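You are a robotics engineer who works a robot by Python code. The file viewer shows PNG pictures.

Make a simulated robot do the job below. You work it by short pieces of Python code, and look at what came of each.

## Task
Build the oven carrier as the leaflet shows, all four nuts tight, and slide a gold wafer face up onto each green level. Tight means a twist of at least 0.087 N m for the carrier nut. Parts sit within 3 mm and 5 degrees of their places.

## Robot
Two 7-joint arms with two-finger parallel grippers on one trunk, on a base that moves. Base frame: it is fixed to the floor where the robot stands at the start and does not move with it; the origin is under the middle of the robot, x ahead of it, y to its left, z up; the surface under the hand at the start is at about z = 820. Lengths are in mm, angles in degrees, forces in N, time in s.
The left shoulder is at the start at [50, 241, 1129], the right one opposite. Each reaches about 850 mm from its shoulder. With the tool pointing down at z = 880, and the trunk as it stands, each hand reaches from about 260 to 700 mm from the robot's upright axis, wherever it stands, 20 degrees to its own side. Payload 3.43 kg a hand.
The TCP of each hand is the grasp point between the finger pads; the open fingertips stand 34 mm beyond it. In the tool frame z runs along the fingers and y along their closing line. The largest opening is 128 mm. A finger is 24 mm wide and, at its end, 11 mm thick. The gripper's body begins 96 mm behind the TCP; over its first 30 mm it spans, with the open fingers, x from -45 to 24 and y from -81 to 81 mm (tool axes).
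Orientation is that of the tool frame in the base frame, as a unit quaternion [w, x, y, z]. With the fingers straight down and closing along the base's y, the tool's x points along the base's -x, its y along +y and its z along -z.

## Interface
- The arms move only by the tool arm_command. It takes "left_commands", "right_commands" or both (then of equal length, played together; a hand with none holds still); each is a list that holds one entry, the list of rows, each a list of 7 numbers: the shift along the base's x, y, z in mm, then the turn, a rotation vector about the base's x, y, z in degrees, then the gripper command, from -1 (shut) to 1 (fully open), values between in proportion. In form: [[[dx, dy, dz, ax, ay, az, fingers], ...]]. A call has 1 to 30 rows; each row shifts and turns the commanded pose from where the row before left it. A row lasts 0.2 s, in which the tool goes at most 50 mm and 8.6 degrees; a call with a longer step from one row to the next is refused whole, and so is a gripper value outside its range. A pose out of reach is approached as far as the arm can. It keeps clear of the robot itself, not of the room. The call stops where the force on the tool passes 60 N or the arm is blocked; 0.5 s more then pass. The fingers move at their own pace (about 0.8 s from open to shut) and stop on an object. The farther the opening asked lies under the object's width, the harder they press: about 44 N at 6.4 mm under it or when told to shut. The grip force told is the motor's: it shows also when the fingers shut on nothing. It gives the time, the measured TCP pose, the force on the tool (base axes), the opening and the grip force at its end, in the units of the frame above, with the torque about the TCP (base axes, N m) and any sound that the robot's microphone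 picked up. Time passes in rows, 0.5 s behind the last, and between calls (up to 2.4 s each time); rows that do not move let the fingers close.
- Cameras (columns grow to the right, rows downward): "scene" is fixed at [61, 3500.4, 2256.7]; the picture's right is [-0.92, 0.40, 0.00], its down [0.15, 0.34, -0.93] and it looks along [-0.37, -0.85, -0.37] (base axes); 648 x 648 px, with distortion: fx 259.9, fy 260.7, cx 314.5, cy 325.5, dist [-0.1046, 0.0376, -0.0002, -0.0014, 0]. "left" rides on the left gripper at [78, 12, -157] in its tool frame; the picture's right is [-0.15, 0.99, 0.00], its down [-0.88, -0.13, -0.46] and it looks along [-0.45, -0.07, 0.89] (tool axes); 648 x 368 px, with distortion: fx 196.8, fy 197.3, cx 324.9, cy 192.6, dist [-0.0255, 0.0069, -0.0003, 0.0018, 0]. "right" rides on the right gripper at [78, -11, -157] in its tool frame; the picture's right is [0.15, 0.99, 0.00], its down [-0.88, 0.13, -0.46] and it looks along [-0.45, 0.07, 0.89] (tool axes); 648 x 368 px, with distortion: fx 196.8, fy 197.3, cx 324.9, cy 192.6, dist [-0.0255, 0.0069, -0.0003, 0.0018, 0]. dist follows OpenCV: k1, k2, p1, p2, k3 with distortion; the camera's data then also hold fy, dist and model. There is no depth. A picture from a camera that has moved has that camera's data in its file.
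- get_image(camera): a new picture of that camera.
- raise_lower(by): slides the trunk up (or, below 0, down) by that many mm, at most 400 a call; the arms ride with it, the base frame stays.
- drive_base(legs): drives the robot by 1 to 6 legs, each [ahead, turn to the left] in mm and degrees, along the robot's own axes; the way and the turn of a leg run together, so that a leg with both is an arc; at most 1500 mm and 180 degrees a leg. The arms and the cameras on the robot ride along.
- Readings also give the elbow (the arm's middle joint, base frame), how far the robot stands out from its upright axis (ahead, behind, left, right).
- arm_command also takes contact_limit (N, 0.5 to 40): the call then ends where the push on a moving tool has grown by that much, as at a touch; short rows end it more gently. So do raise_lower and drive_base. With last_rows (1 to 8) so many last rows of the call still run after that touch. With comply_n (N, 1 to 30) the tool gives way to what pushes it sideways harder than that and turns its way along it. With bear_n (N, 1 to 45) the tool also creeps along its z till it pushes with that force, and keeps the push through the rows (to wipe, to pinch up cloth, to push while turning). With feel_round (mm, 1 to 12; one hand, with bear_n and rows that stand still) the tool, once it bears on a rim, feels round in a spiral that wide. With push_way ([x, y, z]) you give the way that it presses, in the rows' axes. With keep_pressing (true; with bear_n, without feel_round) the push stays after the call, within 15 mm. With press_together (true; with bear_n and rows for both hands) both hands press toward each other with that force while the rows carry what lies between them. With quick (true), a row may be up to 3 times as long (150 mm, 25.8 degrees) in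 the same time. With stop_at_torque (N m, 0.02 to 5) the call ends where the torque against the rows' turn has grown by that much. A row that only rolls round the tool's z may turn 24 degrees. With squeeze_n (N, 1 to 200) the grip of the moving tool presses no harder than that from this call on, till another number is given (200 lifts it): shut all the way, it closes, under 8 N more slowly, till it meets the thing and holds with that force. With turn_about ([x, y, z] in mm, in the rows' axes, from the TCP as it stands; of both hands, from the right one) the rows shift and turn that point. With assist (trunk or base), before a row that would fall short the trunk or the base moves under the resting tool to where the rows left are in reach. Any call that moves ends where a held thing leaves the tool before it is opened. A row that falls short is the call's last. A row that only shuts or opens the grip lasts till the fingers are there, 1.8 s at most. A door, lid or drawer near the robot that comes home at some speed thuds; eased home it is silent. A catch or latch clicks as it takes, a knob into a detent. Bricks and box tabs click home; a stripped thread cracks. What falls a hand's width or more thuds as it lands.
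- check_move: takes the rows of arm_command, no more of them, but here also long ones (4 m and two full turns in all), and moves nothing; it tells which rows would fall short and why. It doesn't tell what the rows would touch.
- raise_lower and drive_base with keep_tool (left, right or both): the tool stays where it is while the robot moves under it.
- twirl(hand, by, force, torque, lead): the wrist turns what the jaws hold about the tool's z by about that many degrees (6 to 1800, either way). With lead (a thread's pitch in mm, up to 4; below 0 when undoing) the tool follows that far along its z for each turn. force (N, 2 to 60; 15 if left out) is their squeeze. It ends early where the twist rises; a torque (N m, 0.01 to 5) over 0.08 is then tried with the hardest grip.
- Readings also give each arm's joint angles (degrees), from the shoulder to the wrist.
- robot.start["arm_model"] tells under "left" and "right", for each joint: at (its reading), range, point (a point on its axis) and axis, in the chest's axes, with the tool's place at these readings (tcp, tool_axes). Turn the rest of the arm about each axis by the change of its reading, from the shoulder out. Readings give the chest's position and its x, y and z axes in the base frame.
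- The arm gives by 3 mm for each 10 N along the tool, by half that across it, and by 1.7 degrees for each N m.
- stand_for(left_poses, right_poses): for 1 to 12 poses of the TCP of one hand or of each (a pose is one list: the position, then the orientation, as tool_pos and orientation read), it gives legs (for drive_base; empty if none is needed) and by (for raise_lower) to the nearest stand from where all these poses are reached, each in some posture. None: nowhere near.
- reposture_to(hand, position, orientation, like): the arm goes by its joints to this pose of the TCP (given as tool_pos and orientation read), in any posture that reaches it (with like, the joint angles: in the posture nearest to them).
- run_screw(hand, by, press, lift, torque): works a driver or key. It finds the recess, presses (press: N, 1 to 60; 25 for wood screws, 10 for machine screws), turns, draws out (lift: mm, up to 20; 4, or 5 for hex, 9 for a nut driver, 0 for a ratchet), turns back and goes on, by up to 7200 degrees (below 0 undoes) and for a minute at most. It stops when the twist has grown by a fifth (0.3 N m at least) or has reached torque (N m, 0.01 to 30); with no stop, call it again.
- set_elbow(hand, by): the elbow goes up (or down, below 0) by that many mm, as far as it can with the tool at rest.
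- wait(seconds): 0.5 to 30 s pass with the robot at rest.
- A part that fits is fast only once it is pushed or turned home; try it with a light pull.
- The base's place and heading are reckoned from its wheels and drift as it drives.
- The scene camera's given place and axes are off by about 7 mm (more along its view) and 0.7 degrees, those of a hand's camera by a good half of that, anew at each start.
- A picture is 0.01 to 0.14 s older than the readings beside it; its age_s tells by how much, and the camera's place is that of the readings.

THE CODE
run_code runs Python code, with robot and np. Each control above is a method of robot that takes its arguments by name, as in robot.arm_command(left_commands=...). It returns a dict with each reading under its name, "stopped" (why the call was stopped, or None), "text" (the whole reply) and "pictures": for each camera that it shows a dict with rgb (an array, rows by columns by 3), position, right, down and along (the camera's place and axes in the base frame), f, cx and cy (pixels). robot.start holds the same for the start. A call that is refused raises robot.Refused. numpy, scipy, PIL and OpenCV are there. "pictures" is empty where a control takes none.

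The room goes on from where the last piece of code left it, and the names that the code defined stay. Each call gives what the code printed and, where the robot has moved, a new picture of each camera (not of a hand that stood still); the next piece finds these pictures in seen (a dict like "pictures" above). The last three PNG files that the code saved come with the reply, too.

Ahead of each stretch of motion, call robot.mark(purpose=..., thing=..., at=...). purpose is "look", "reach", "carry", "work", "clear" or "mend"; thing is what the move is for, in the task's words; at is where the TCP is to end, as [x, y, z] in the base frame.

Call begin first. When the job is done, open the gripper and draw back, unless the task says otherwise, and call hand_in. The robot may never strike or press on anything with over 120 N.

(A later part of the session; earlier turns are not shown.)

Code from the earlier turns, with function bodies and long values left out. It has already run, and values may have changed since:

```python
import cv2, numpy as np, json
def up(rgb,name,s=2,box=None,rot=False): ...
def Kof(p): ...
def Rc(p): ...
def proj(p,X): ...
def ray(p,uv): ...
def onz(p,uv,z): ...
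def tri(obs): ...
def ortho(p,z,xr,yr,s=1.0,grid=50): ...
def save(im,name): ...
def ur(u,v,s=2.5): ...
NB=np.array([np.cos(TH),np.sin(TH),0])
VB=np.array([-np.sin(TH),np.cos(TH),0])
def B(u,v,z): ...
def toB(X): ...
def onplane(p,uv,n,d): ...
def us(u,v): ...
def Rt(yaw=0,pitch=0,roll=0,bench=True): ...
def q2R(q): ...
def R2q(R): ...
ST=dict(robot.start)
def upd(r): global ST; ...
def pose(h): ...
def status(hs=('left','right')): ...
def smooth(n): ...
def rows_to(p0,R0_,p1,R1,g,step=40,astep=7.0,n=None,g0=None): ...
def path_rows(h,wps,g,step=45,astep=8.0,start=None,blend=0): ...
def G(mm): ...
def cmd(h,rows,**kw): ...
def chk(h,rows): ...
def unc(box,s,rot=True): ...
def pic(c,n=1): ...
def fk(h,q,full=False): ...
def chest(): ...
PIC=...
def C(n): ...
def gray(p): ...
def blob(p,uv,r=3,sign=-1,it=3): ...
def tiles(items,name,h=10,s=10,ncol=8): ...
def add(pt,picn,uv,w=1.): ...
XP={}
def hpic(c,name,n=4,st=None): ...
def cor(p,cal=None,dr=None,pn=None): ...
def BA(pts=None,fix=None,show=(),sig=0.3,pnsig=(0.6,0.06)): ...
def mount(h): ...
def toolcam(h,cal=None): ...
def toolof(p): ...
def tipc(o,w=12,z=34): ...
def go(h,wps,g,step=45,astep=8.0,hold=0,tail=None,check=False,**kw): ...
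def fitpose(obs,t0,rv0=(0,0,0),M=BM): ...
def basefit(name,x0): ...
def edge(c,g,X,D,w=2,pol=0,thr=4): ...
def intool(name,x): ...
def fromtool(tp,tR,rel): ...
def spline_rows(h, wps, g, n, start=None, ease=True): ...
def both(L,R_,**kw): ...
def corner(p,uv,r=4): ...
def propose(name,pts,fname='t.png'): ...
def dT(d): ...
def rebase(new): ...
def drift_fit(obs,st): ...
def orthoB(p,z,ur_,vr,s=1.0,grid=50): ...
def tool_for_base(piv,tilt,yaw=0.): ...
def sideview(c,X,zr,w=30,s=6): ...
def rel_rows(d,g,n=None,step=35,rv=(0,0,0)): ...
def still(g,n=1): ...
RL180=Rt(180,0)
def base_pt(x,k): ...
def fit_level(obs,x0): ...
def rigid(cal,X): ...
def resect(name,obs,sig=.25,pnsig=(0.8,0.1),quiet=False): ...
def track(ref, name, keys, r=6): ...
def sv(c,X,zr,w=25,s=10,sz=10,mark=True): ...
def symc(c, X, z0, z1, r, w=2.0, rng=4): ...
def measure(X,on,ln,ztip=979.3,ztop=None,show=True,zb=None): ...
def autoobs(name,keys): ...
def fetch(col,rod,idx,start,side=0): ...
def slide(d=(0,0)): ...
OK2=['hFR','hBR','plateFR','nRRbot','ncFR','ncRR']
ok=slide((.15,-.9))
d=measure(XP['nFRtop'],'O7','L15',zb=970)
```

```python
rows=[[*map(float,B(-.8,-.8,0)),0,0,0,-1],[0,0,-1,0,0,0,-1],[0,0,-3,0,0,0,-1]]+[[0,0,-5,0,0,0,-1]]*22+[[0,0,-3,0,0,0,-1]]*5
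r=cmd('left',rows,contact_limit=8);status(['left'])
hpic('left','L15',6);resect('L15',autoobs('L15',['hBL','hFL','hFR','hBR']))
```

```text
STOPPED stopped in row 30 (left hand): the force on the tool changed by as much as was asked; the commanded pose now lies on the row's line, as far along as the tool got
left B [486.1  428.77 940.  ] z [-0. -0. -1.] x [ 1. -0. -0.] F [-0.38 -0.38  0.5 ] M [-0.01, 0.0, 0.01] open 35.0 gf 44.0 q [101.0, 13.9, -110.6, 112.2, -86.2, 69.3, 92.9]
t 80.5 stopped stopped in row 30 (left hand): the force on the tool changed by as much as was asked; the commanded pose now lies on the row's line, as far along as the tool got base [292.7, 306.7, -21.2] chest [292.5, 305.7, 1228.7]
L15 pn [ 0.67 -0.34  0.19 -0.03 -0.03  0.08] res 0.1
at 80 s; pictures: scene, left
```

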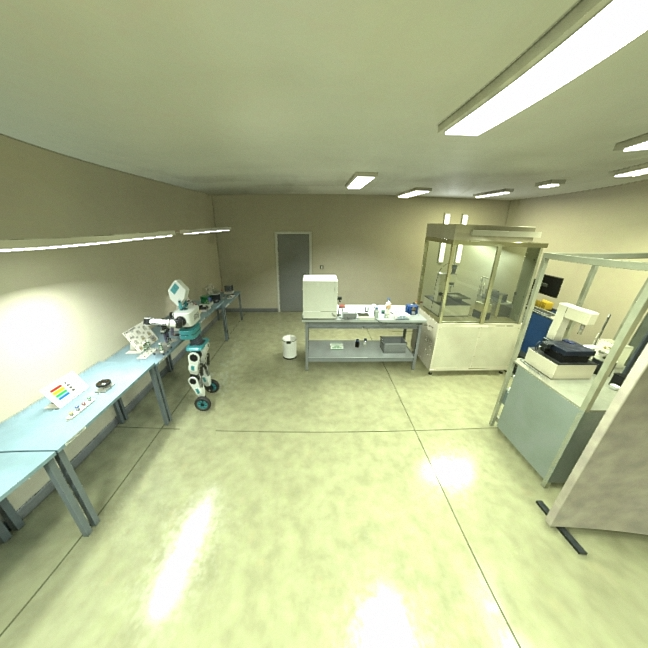

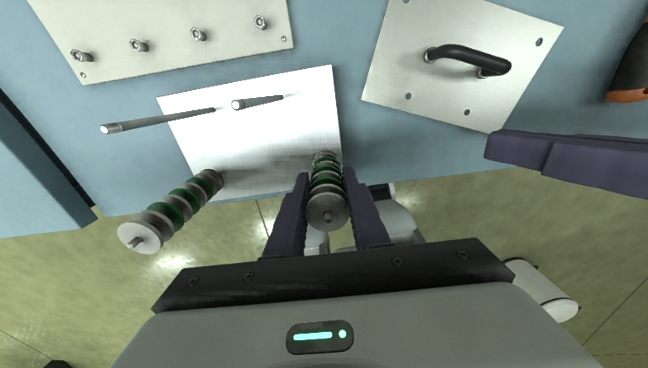

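```python
import re
src=None
def fetch(col,rod,idx,start):
    tp,tR=start;gp=B(*toB(XP[col])[:2],923);rb=toB(XP['n'+rod+'top']);tb=toB(tp);gb=toB(gp)
    robot.mark(purpose='clear',thing=f'column {idx-1}',at=list(map(float,B(tb[0],tb[1],1030))))
    r=cmd('left',still(G(48),2))
    robot.mark(purpose='reach',thing=f'column {idx} of 4',at=list(map(float,gp)))
    rows=spline_rows('left',[(B(tb[0],tb[1],1000),RL180),(B(*(tb*.85+gb*.15)[:2],1035),RL180),(B(*(tb*.15+gb*.85)[:2],1030),RL180),(gp+[0,0,72],RL180),(gp,RL180)],G(48),None,start=(tp,tR))
    t=chk('left',rows)
    if 'every row' not in t: print(t);return False
    r=cmd('left',rows);status(['left'])
    if r['stopped'] or abs(ST['left_ft_force'][2])>4: return False
    hpic('left',f'Lg{idx}',3)
    r=cmd('left',still(-1));print('opening',ST['left_opening'])
    if not 33<ST['left_opening']<36: return False
    over=B(rb[0],rb[1],1083)
    robot.mark(purpose='carry',thing=f'column {idx} onto its rod',at=list(map(float,B(rb[0],rb[1],943))))
    ob=toB(over)
    rows=spline_rows('left',[(gp+[0,0,50],RL180),(gp+[0,0,125],RL180),(B(*(gb*.7+ob*.3)[:2],1095),RL180),(B(*(gb*.12+ob*.88)[:2],1096),RL180),(over,RL180)],-1,None,start=(gp,RL180))
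    t=chk('left',rows)
    if 'every row' not in t: print(t);return False
    r=cmd('left',rows);status(['left']);return not r['stopped']
ok=fetch('col2top','RL',3,toolof(PIC['L15']))
if ok:
    hpic('left','L16',4);hpic('right','O8',4)
    resect('O8',track('O1','O8',OK2+['nRLbot']));resect('L16',autoobs('L16',['hBL','hFL','hFR','hBR']))
    d=measure(XP['nRLtop'],'O8','L16')
```

```text
left B [713.43 544.13 923.  ] z [-0. -0. -1.] x [ 1.  0. -0.] F [-0.61 -0.6  -0.4 ] M [0.03, 0.01, -0.01] open 47.7 gf 0.0 q [91.8, 16.4, -108.0, 62.1, -79.7, 75.7, 41.3]
t 84.5 stopped None base [292.7, 306.7, -21.2] chest [292.8, 304.2, 1228.0]
opening 34.6
left B [ 573.2   555.87 1081.4 ] z [-0. -0. -1.] x [ 1.  0. -0.] F [-0.56 -0.46 -2.  ] M [0.02, 0.01, -0.01] open 34.5 gf 44.6 q [112.3, 35.7, -101.7, 103.9, -71.8, 87.4, 63.2]
t 87.5 stopped None base [292.7, 306.7, -21.2] chest [293.4, 305.3, 1228.0]
O8 pn [-0.2  -0.12  0.89  0.02 -0.02  0.05] res 0.99
L16 pn [-0.03  0.23  0.13  0.01  0.02  0.  ] res 0.13
right: rod 0.6 core [1.9 1.6 1.9] flange [1.9 1.9 2. ] e [ 0.93 -0.37  0.  ] | left: rod -0.82 top hole [2.98 3.32] lat 3.54 e [0.08 1.   0.  ] | tool-rod [2.07 3.59] z 1080.7
offset [3.05 4.14]
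at 87 s; pictures: scene, left, l.png
```

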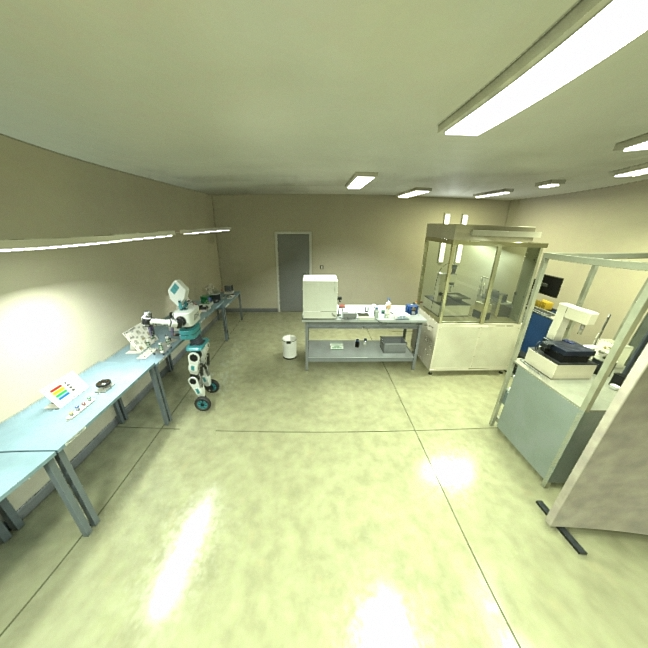

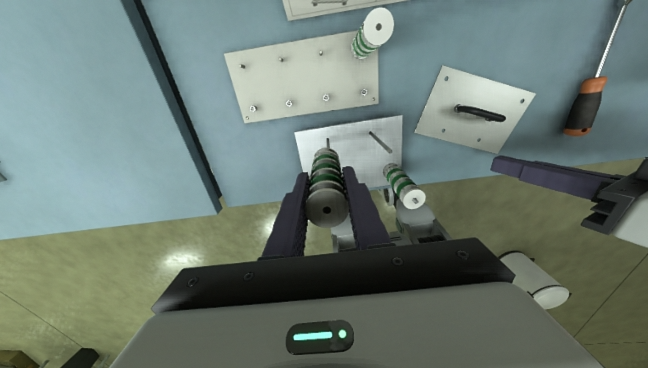

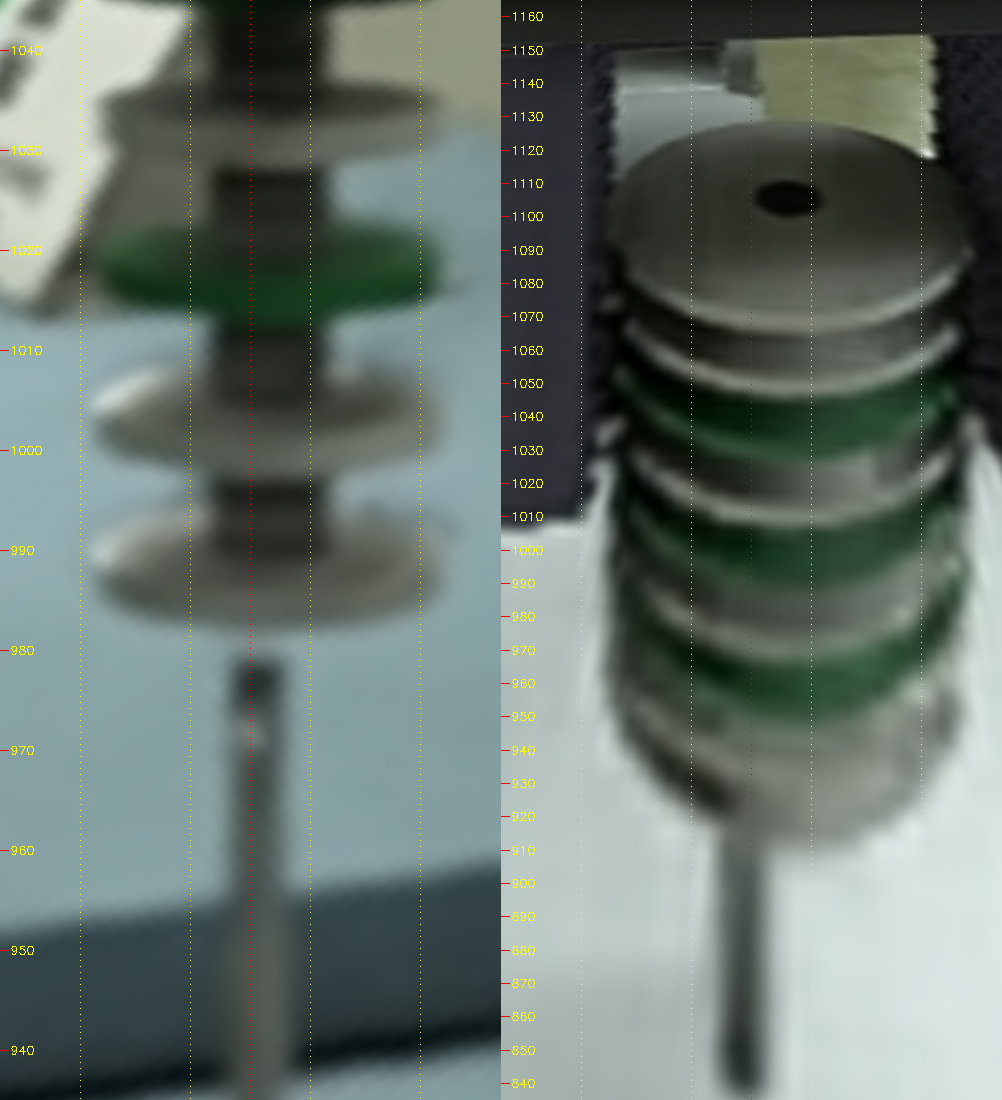

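```python
r=cmd('left',rel_rows(B(-3.05,-4.1,-4),-1,3)+still(-1));status(['left'])
hpic('left','L17',4);hpic('right','O9',4)
resect('O9',track('O1','O9',OK2+['nRLbot']));resect('L17',autoobs('L17',['hBL','hFL','hFR','hBR']))
d=measure(XP['nRLtop'],'O9','L17')
def slide(d=(0,0)):
    z=pose('left')[0][2]
    rows=[[*map(float,B(d[0],d[1],-.7)),0,0,0,-1]]+[[0,0,-2,0,0,0,-1]]*2+[[0,0,-4,0,0,0,-1]]*4
    r=cmd('left',rows,contact_limit=6);status(['left'])
    if r['stopped']: return False
    F=toB(ST['left_ft_force']);c=np.clip(F[:2]*.22,-1,1)*(np.abs(F[:2])>1.3)
    z=pose('left')[0][2]
    rows=[[*map(float,B(c[0],c[1],-5)),0,0,0,-1]]+[[0,0,-5,0,0,0,-1]]*int((z-949)/5-1)+[[0,0,-2.5,0,0,0,-1]]*7
    r=cmd('left',rows,contact_limit=8);status(['left'])
    return bool(r['stopped']) and pose('left')[0][2]<947.5
if np.linalg.norm(d)<.9: print(slide(-d*.6))
```

```text
left B [ 567.64  549.62 1078.  ] z [-0. -0. -1.] x [ 1.  0. -0.] F [-0.97  0.23 -0.6 ] M [-0.01, 0.01, 0.01] open 34.5 gf 44.2 q [112.0, 35.1, -101.7, 104.8, -72.0, 86.8, 64.6]
t 88.6 stopped None base [292.7, 306.7, -21.2] chest [293.3, 305.3, 1227.9]
O9 pn [-0.04  0.05  0.68  0.04 -0.03  0.08] res 0.63
L17 pn [ 0.06 -0.64  0.25 -0.08  0.01  0.03] res 0.09
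right: rod 0.4 core [-0.3  -0.15 -0.1 ] flange [ 1.2  1.2 -0. ] e [ 0.93 -0.37  0.  ] | left: rod -0.15 top hole [-1.33 -2.14] lat -2.31 e [0.14 0.99 0.  ] | tool-rod [-2.2  -1.92] z 1077.8
offset [-1.28 -1.99]
at 89 s; pictures: scene, left, l.png
```

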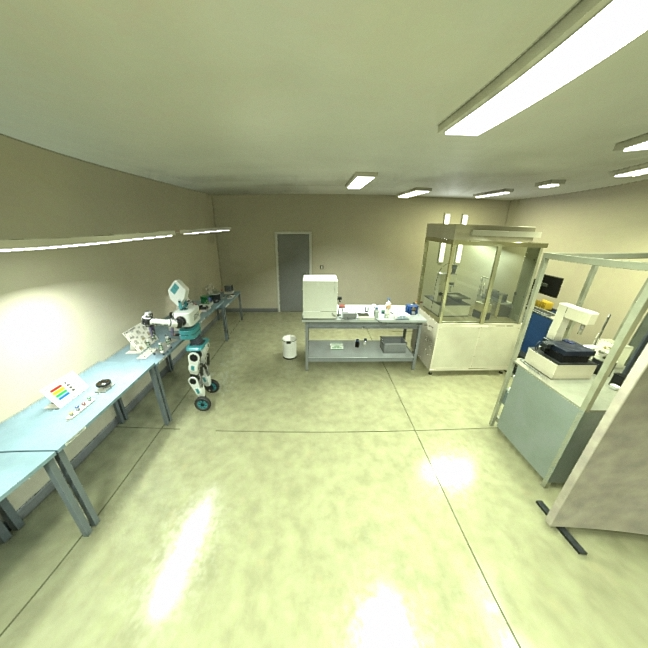

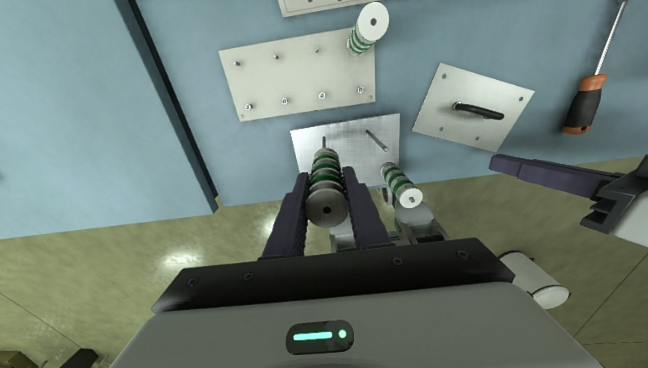

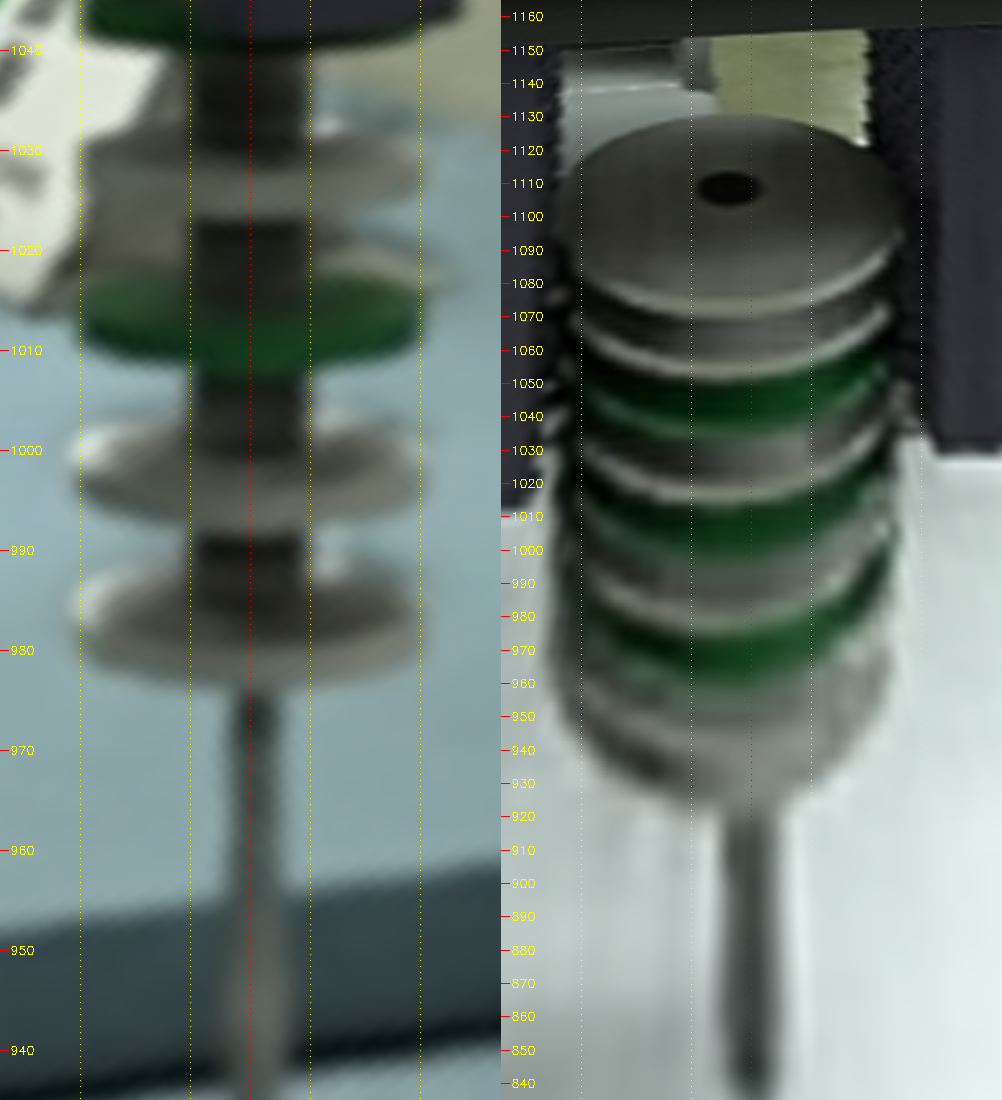

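```python
r=cmd('left',rel_rows(B(1.25,2.0,0),-1,2)+still(-1,2));status(['left'])
hpic('left','L17',4);hpic('right','O9',4)
resect('O9',track('O1','O9',OK2+['nRLbot']));resect('L17',autoobs('L17',['hBL','hFL','hFR','hBR']))
d=measure(XP['nRLtop'],'O9','L17')
if np.linalg.norm(d)<1.1: print(slide(-d*.6))
```

```text
left B [ 570.    551.96 1077.6 ] z [-0. -0. -1.] x [ 1.  0. -0.] F [-0.09 -0.8  -0.3 ] M [-0.01, 0.05, 0.01] open 34.5 gf 43.7 q [112.0, 35.3, -101.7, 104.6, -72.1, 86.9, 64.2]
t 89.5 stopped None base [292.7, 306.7, -21.2] chest [293.3, 305.3, 1227.9]
O9 pn [-0.14 -0.16  0.78  0.01 -0.01  0.  ] res 0.14
L17 pn [ 0.44 -0.26 -0.13 -0.   -0.07  0.01] res 0.12
right: rod 0.95 core [0.6  0.65 0.6 ] flange [1.  0.8 0.9] e [ 0.93 -0.37  0.  ] | left: rod -0.57 top hole [-0.82 -0.43] lat -0.53 e [0.12 0.99 0.  ] | tool-rod [-1.7  -0.21] z 1077.9
offset [-0.21  0.07]
left B [ 569.2   551.29 1057.8 ] z [-0. -0. -1.] x [ 1.  0. -0.] F [-0.19 -0.3  -0.4 ] M [-0.01, -0.05, 0.0] open 34.5 gf 44.2 q [110.0, 35.5, -102.8, 105.5, -74.2, 84.9, 64.8]
t 91.4 stopped None base [292.7, 306.7, -21.2] chest [293.3, 305.3, 1227.9]
STOPPED stopped in row 28 (left hand): the force on the tool changed by as much as was asked; the commanded pose now lies on the row's line, as far along as the tool got
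left B [569.89 550.71 942.7 ] z [-0.  0. -1.] x [ 1. -0. -0.] F [0.02 1.21 0.9 ] M [0.13, -0.07, 0.02] open 34.5 gf 44.1 q [99.1, 33.9, -110.4, 106.0, -86.5, 73.4, 67.4]
t 97.4 stopped stopped in row 28 (left hand): the force on the tool changed by as much as was asked; the commanded pose now lies on the row's line, as far along as the tool got base [292.7, 306.6, -21.2] chest [293.2, 305.4, 1227.9]
True
at 97 s; pictures: scene, left, l.png
```

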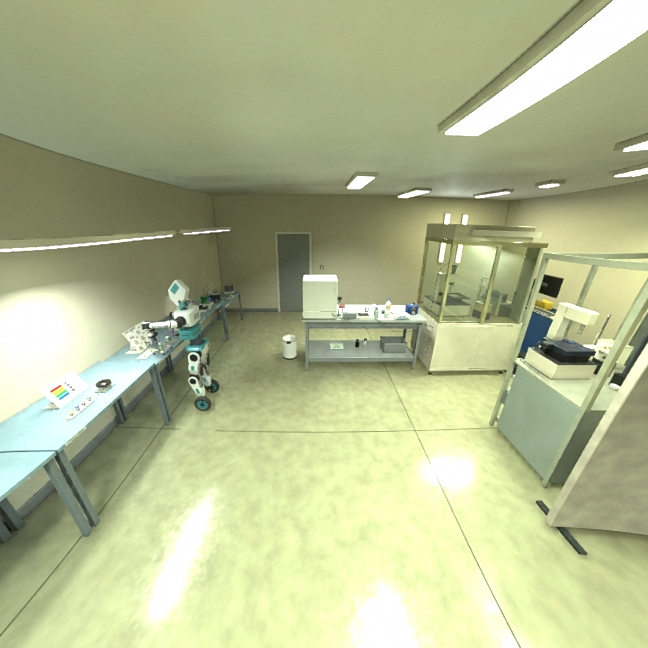

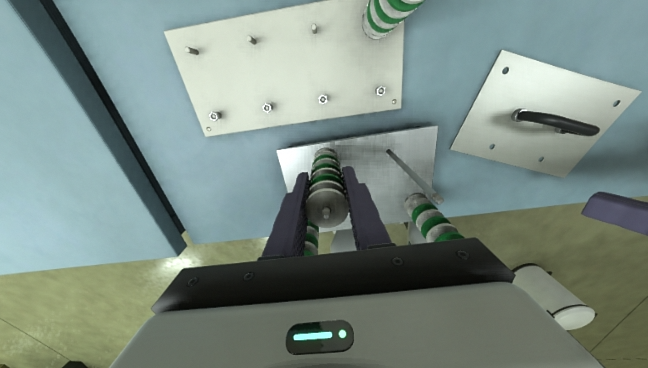

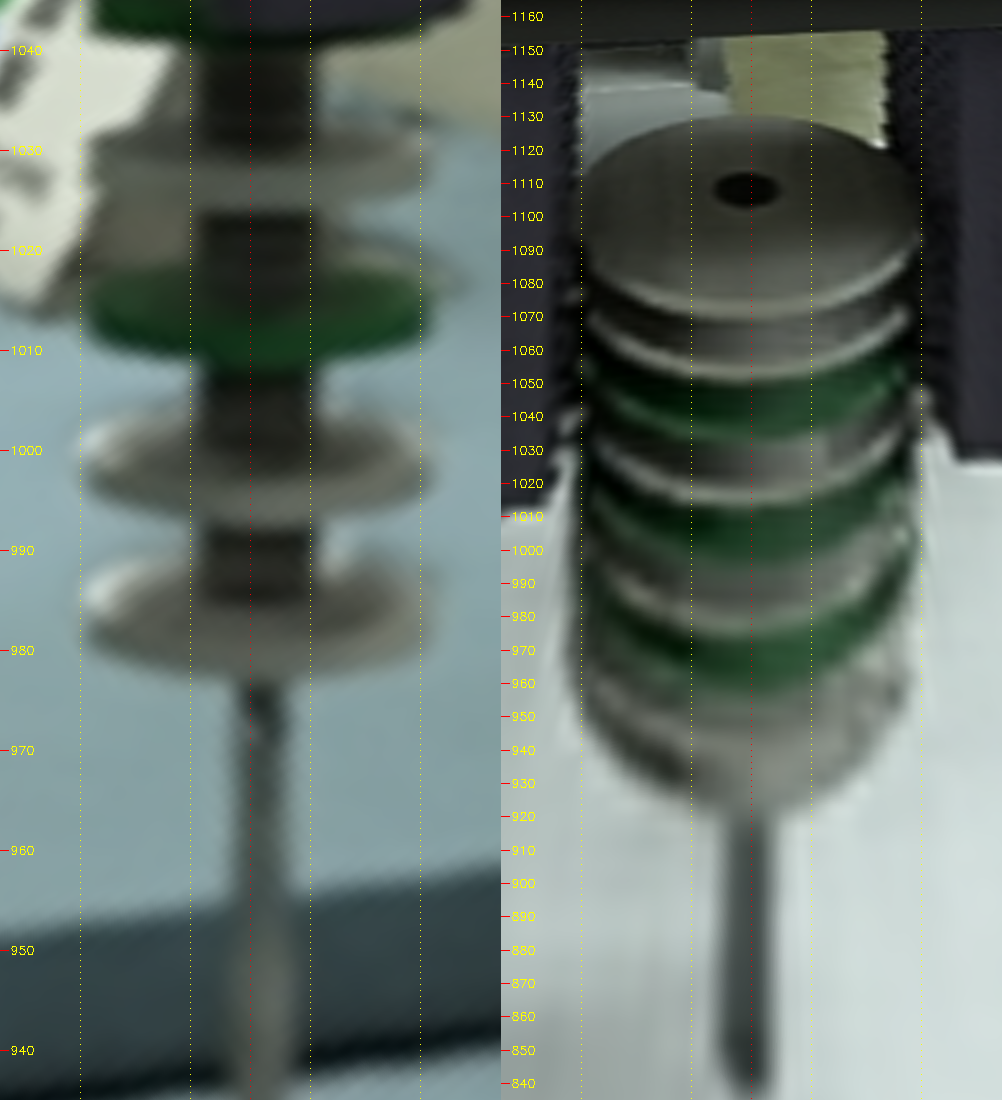

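```python
hpic('left','L18',6);resect('L18',autoobs('L18',['hBL','hFL','hFR','hBR']))
ok=fetch('col1top','RR',4,toolof(PIC['L18']))
if ok:
    r=cmd('left',[[0,0,-1,0,0,0,-1]]+still(-1,2));status(['left'])
    hpic('left','L19',4);hpic('right','O10',4)
    resect('O10',track('O1','O10',OK2));resect('L19',autoobs('L19',['hBL','hFL','hFR','hBR']))
    d=measure(XP['nRRtop'],'O10','L19')
```

```text
L18 pn [ 0.45 -2.61 -0.09 -0.01 -0.05 -0.01] res 0.3
left B [714.96 475.18 925.1 ] z [ 0. -0. -1.] x [1. 0. 0.] F [ 0.1  -0.72 -0.1 ] M [-0.02, 0.0, 0.03] open 48.7 gf 0.0 q [90.1, 6.8, -105.5, 56.0, -81.1, 77.2, 45.6]
t 100.9 stopped None base [292.7, 306.7, -21.2] chest [293.2, 305.2, 1228.0]
opening 34.9
left B [ 567.75  467.17 1084.1 ] z [ 0. -0. -1.] x [1. 0. 0.] F [-0.44 -0.74 -1.7 ] M [-0.01, 0.02, 0.01] open 34.9 gf 43.5 q [110.9, 21.3, -99.1, 98.2, -70.9, 86.1, 72.1]
t 104.0 stopped None base [292.7, 306.7, -21.2] chest [292.6, 303.9, 1231.7]
left B [ 569.92  467.46 1083.4 ] z [ 0. -0. -1.] x [1. 0. 0.] F [-0.21  0.23 -1.2 ] M [-0.01, 0.01, 0.01] open 34.9 gf 44.2 q [110.8, 21.2, -99.1, 97.9, -71.0, 86.1, 71.8]
t 104.7 stopped None base [292.7, 306.7, -21.2] chest [292.6, 303.9, 1231.7]
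O10 pn [-0.04 -0.1   0.62  0.01 -0.01  0.02] res 0.11
L19 pn [ 0.04 -0.9   0.21 -0.1  -0.    0.02] res 0.2
right: rod 1.1 core [0.9 0.8 0.7] flange [ 1.2  -0.2   0.85] e [ 0.89 -0.46  0.  ] | left: rod -1.05 top hole [ 0.26 -1.38] lat -1.33 e [0.13 0.99 0.  ] | tool-rod [-1.75 -0.98] z 1082.0
offset [-0.43 -0.23]
at 105 s; pictures: scene, left, l.png
```

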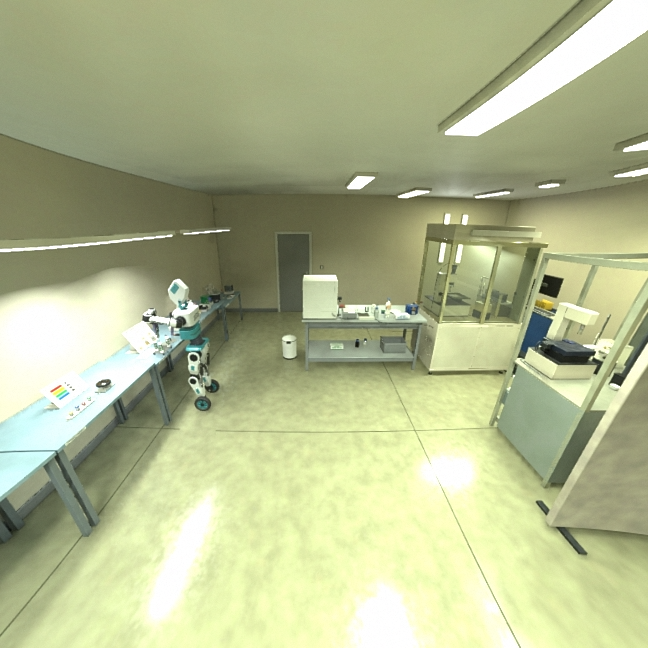

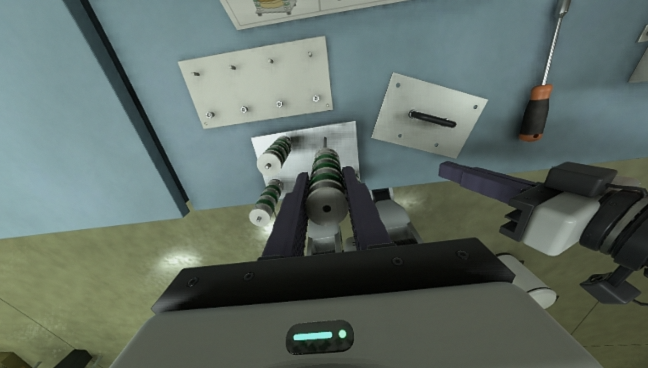

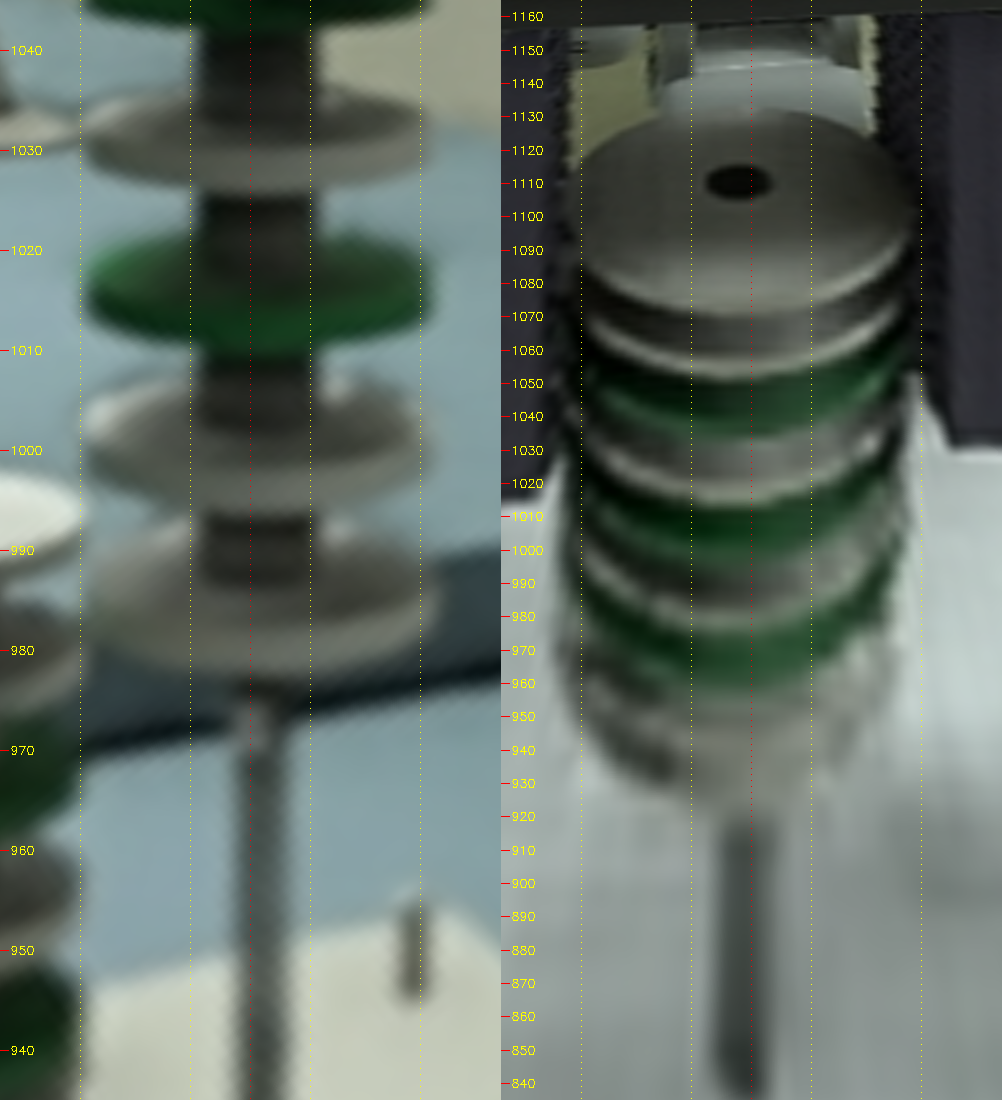

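```python
ok=slide((.55,.7));print(ok)
hpic('left','L20',8);resect('L20',autoobs('L20',['hBL','hFL','hFR','hBR']))
up(PIC['L20']['rgb'],'l.png',5,box=(90,0,420,260))
```

```text
left B [ 570.75  468.81 1062.6 ] z [ 0. -0. -1.] x [1. 0. 0.] F [-0.43  1.23 -1.9 ] M [-0.03, 0.0, 0.0] open 34.9 gf 43.7 q [109.0, 21.5, -100.4, 98.7, -73.0, 84.2, 72.1]
t 106.5 stopped None base [292.7, 306.7, -21.2] chest [292.6, 303.9, 1231.7]
STOPPED stopped in row 28 (left hand): the force on the tool changed by as much as was asked; the commanded pose now lies on the row's line, as far along as the tool got
left B [571.14 467.67 945.6 ] z [ 0.  0. -1.] x [1. 0. 0.] F [0.35 0.7  0.3 ] M [0.02, 0.01, -0.01] open 34.9 gf 43.7 q [98.5, 19.5, -108.8, 99.2, -84.5, 73.3, 75.0]
t 112.6 stopped stopped in row 28 (left hand): the force on the tool changed by as much as was asked; the commanded pose now lies on the row's line, as far along as the tool got base [292.7, 306.7, -21.2] chest [291.7, 303.8, 1229.0]
True
L20 pn [ 0.51 -0.65  0.11 -0.03 -0.03  0.05] res 0.25
at 113 s; pictures: scene, left, l.png
```

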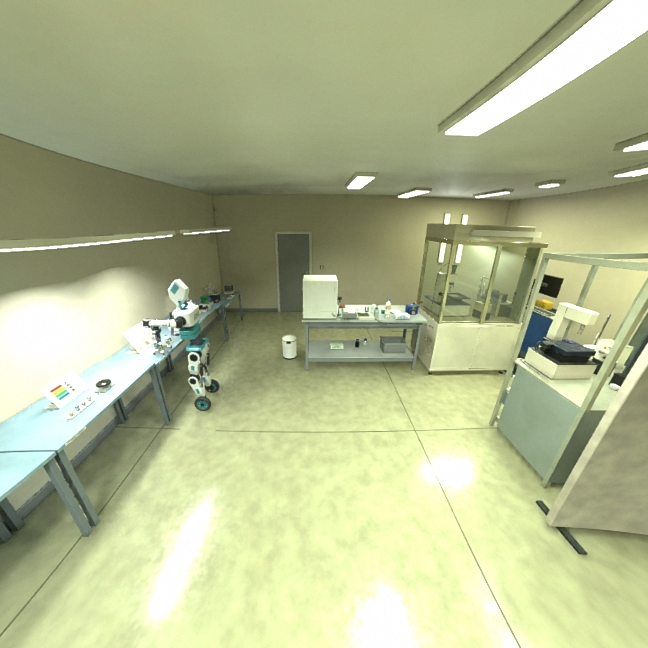

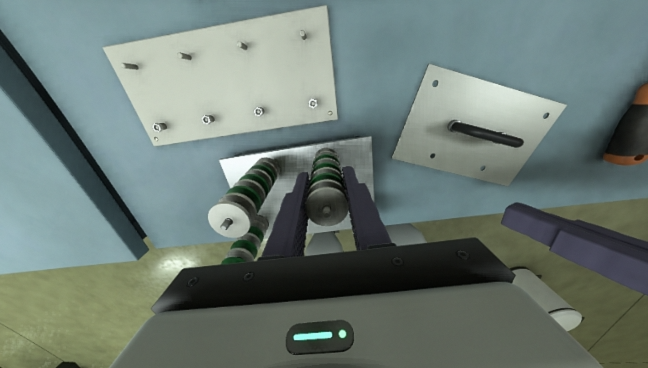

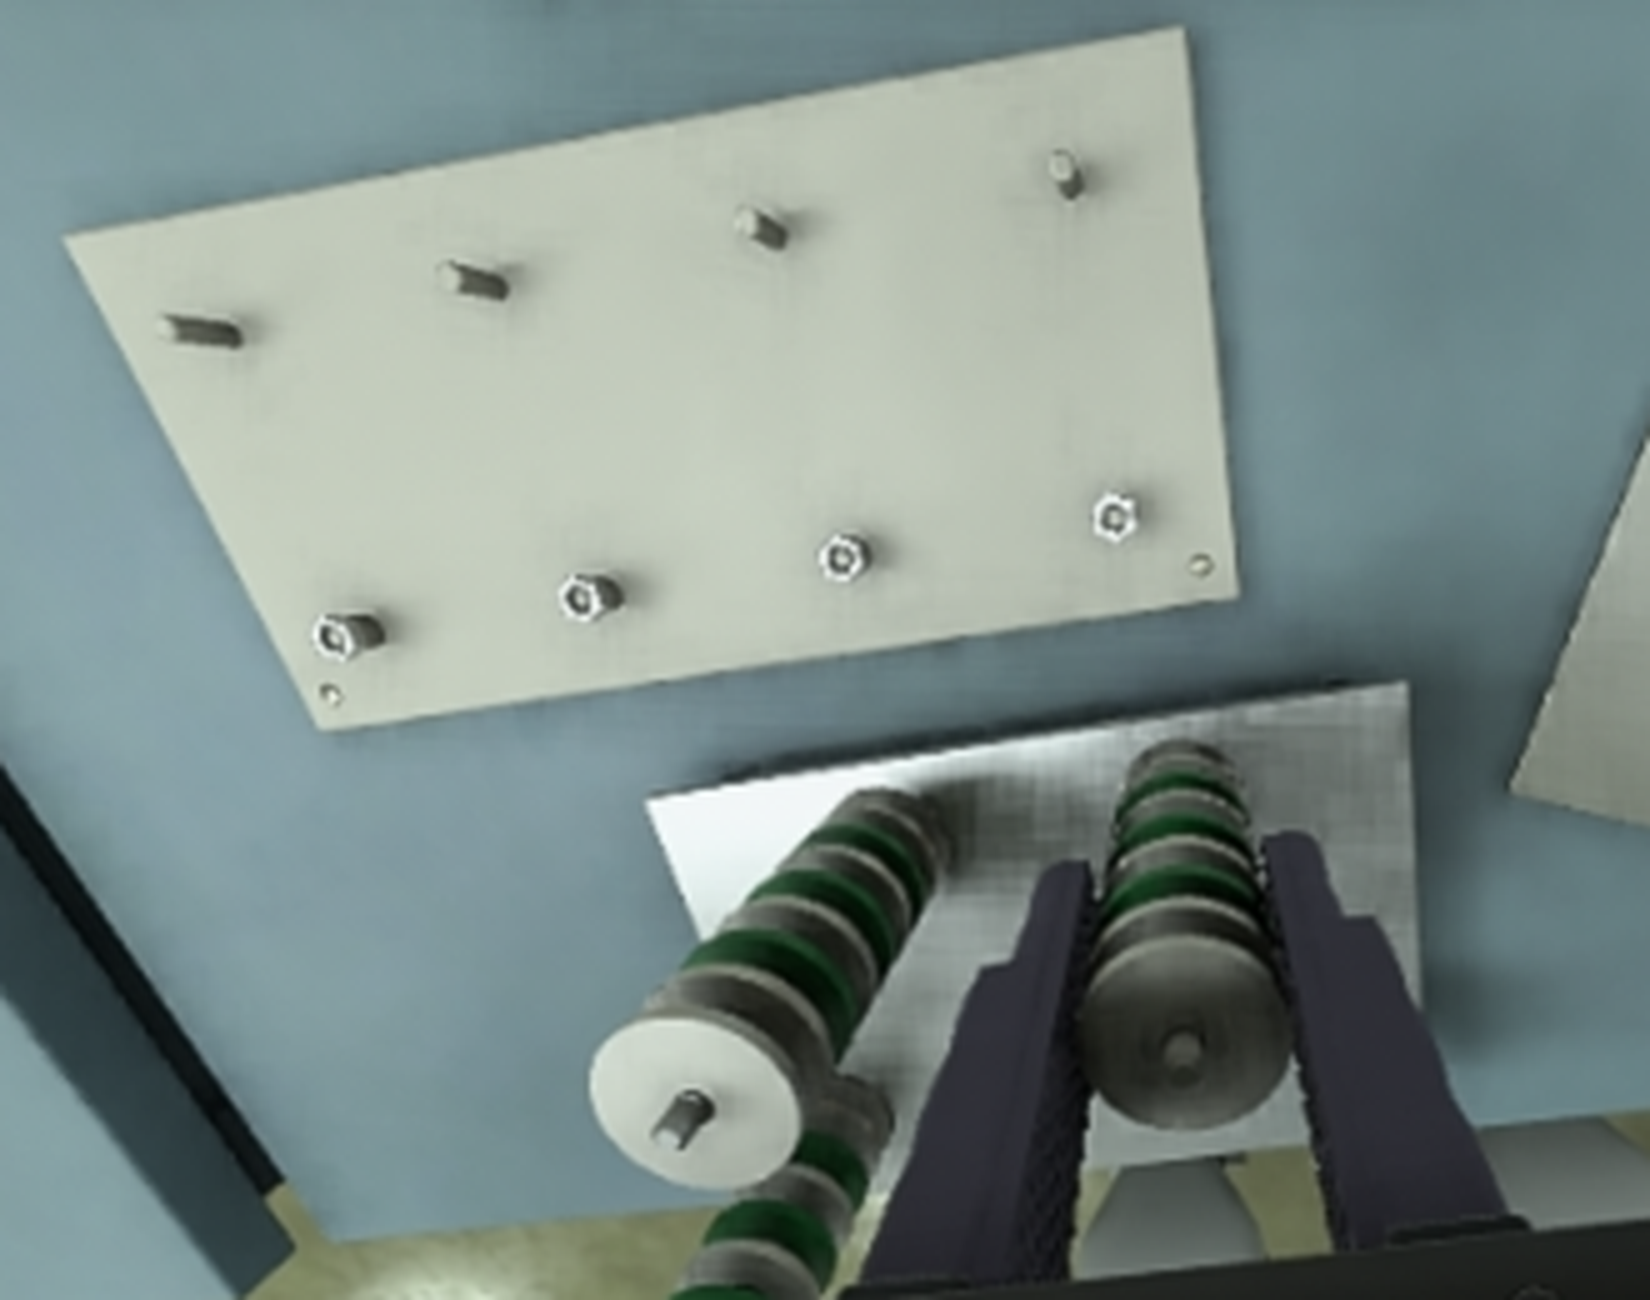

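```python
h=unc((90,0,420,260),5,False)
m20={'nut1':(1115,517),'nut2':(844,558),'nut3':(580,599),'nut4':(333,637),'scrR':(1201,565),'scrL':(331,694),'trayFL':(320,732),'trayFR':(1240,597),'trayBR':(1185,26),'trayBL':(62,238),'pin1':(1060,164),'pin2':(746,220),'pin3':(449,274),'pin4':(168,328),'nRLtop':(668,1132),'nRRtop':(1183,1055),'ncRL':(645,800),'ncRR':(1409,682)}
for k,uv in m20.items():
    add(k,'L20',h(*uv),1.3)
    if k not in XP: XP[k]=onz(C('L20'),h(*uv),{'nut':840,'scr':826,'tra':825.3,'pin':840,'ncR':847.3}[k[:3]])
for n in('L20','L18','L15','L12','L16','L19'):
    for k,uv in autoobs(n,['hBL','hFL','hFR','hBR']).items(): add(k,n,uv,2)
def orthoT(c,X,w=12,s=12):
    U,V=np.meshgrid(np.arange(w,-w,-1/s),np.arange(w,-w,-1/s),indexing='ij')
    uv=np.nan_to_num(proj(c,X+U[...,None]*NB+V[...,None]*VB),nan=-10).astype(np.float32)
    im=cv2.remap(c['rgb'].astype(np.uint8),uv[...,0],uv[...,1],cv2.INTER_CUBIC);m=int(w*s)
    im[m,::4]=(255,0,0);im[::4,m]=(255,0,0);im[0]=0;im[:,0]=0;return im
save(np.vstack([np.hstack([orthoT(C(n),XP[f'nut{i}'],10,12) for n in('L20','L18','L15','L12','L16','L19','R9')]) for i in(1,2,3,4)]),'t.png')
up(PIC['L20']['rgb'],'l.png',8,box=(385,55,580,195));up(PIC['R9']['rgb'],'r.png',8,box=(40,25,235,200))
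```

```text
at 113 s; pictures: t.png, l.png, r.png
```

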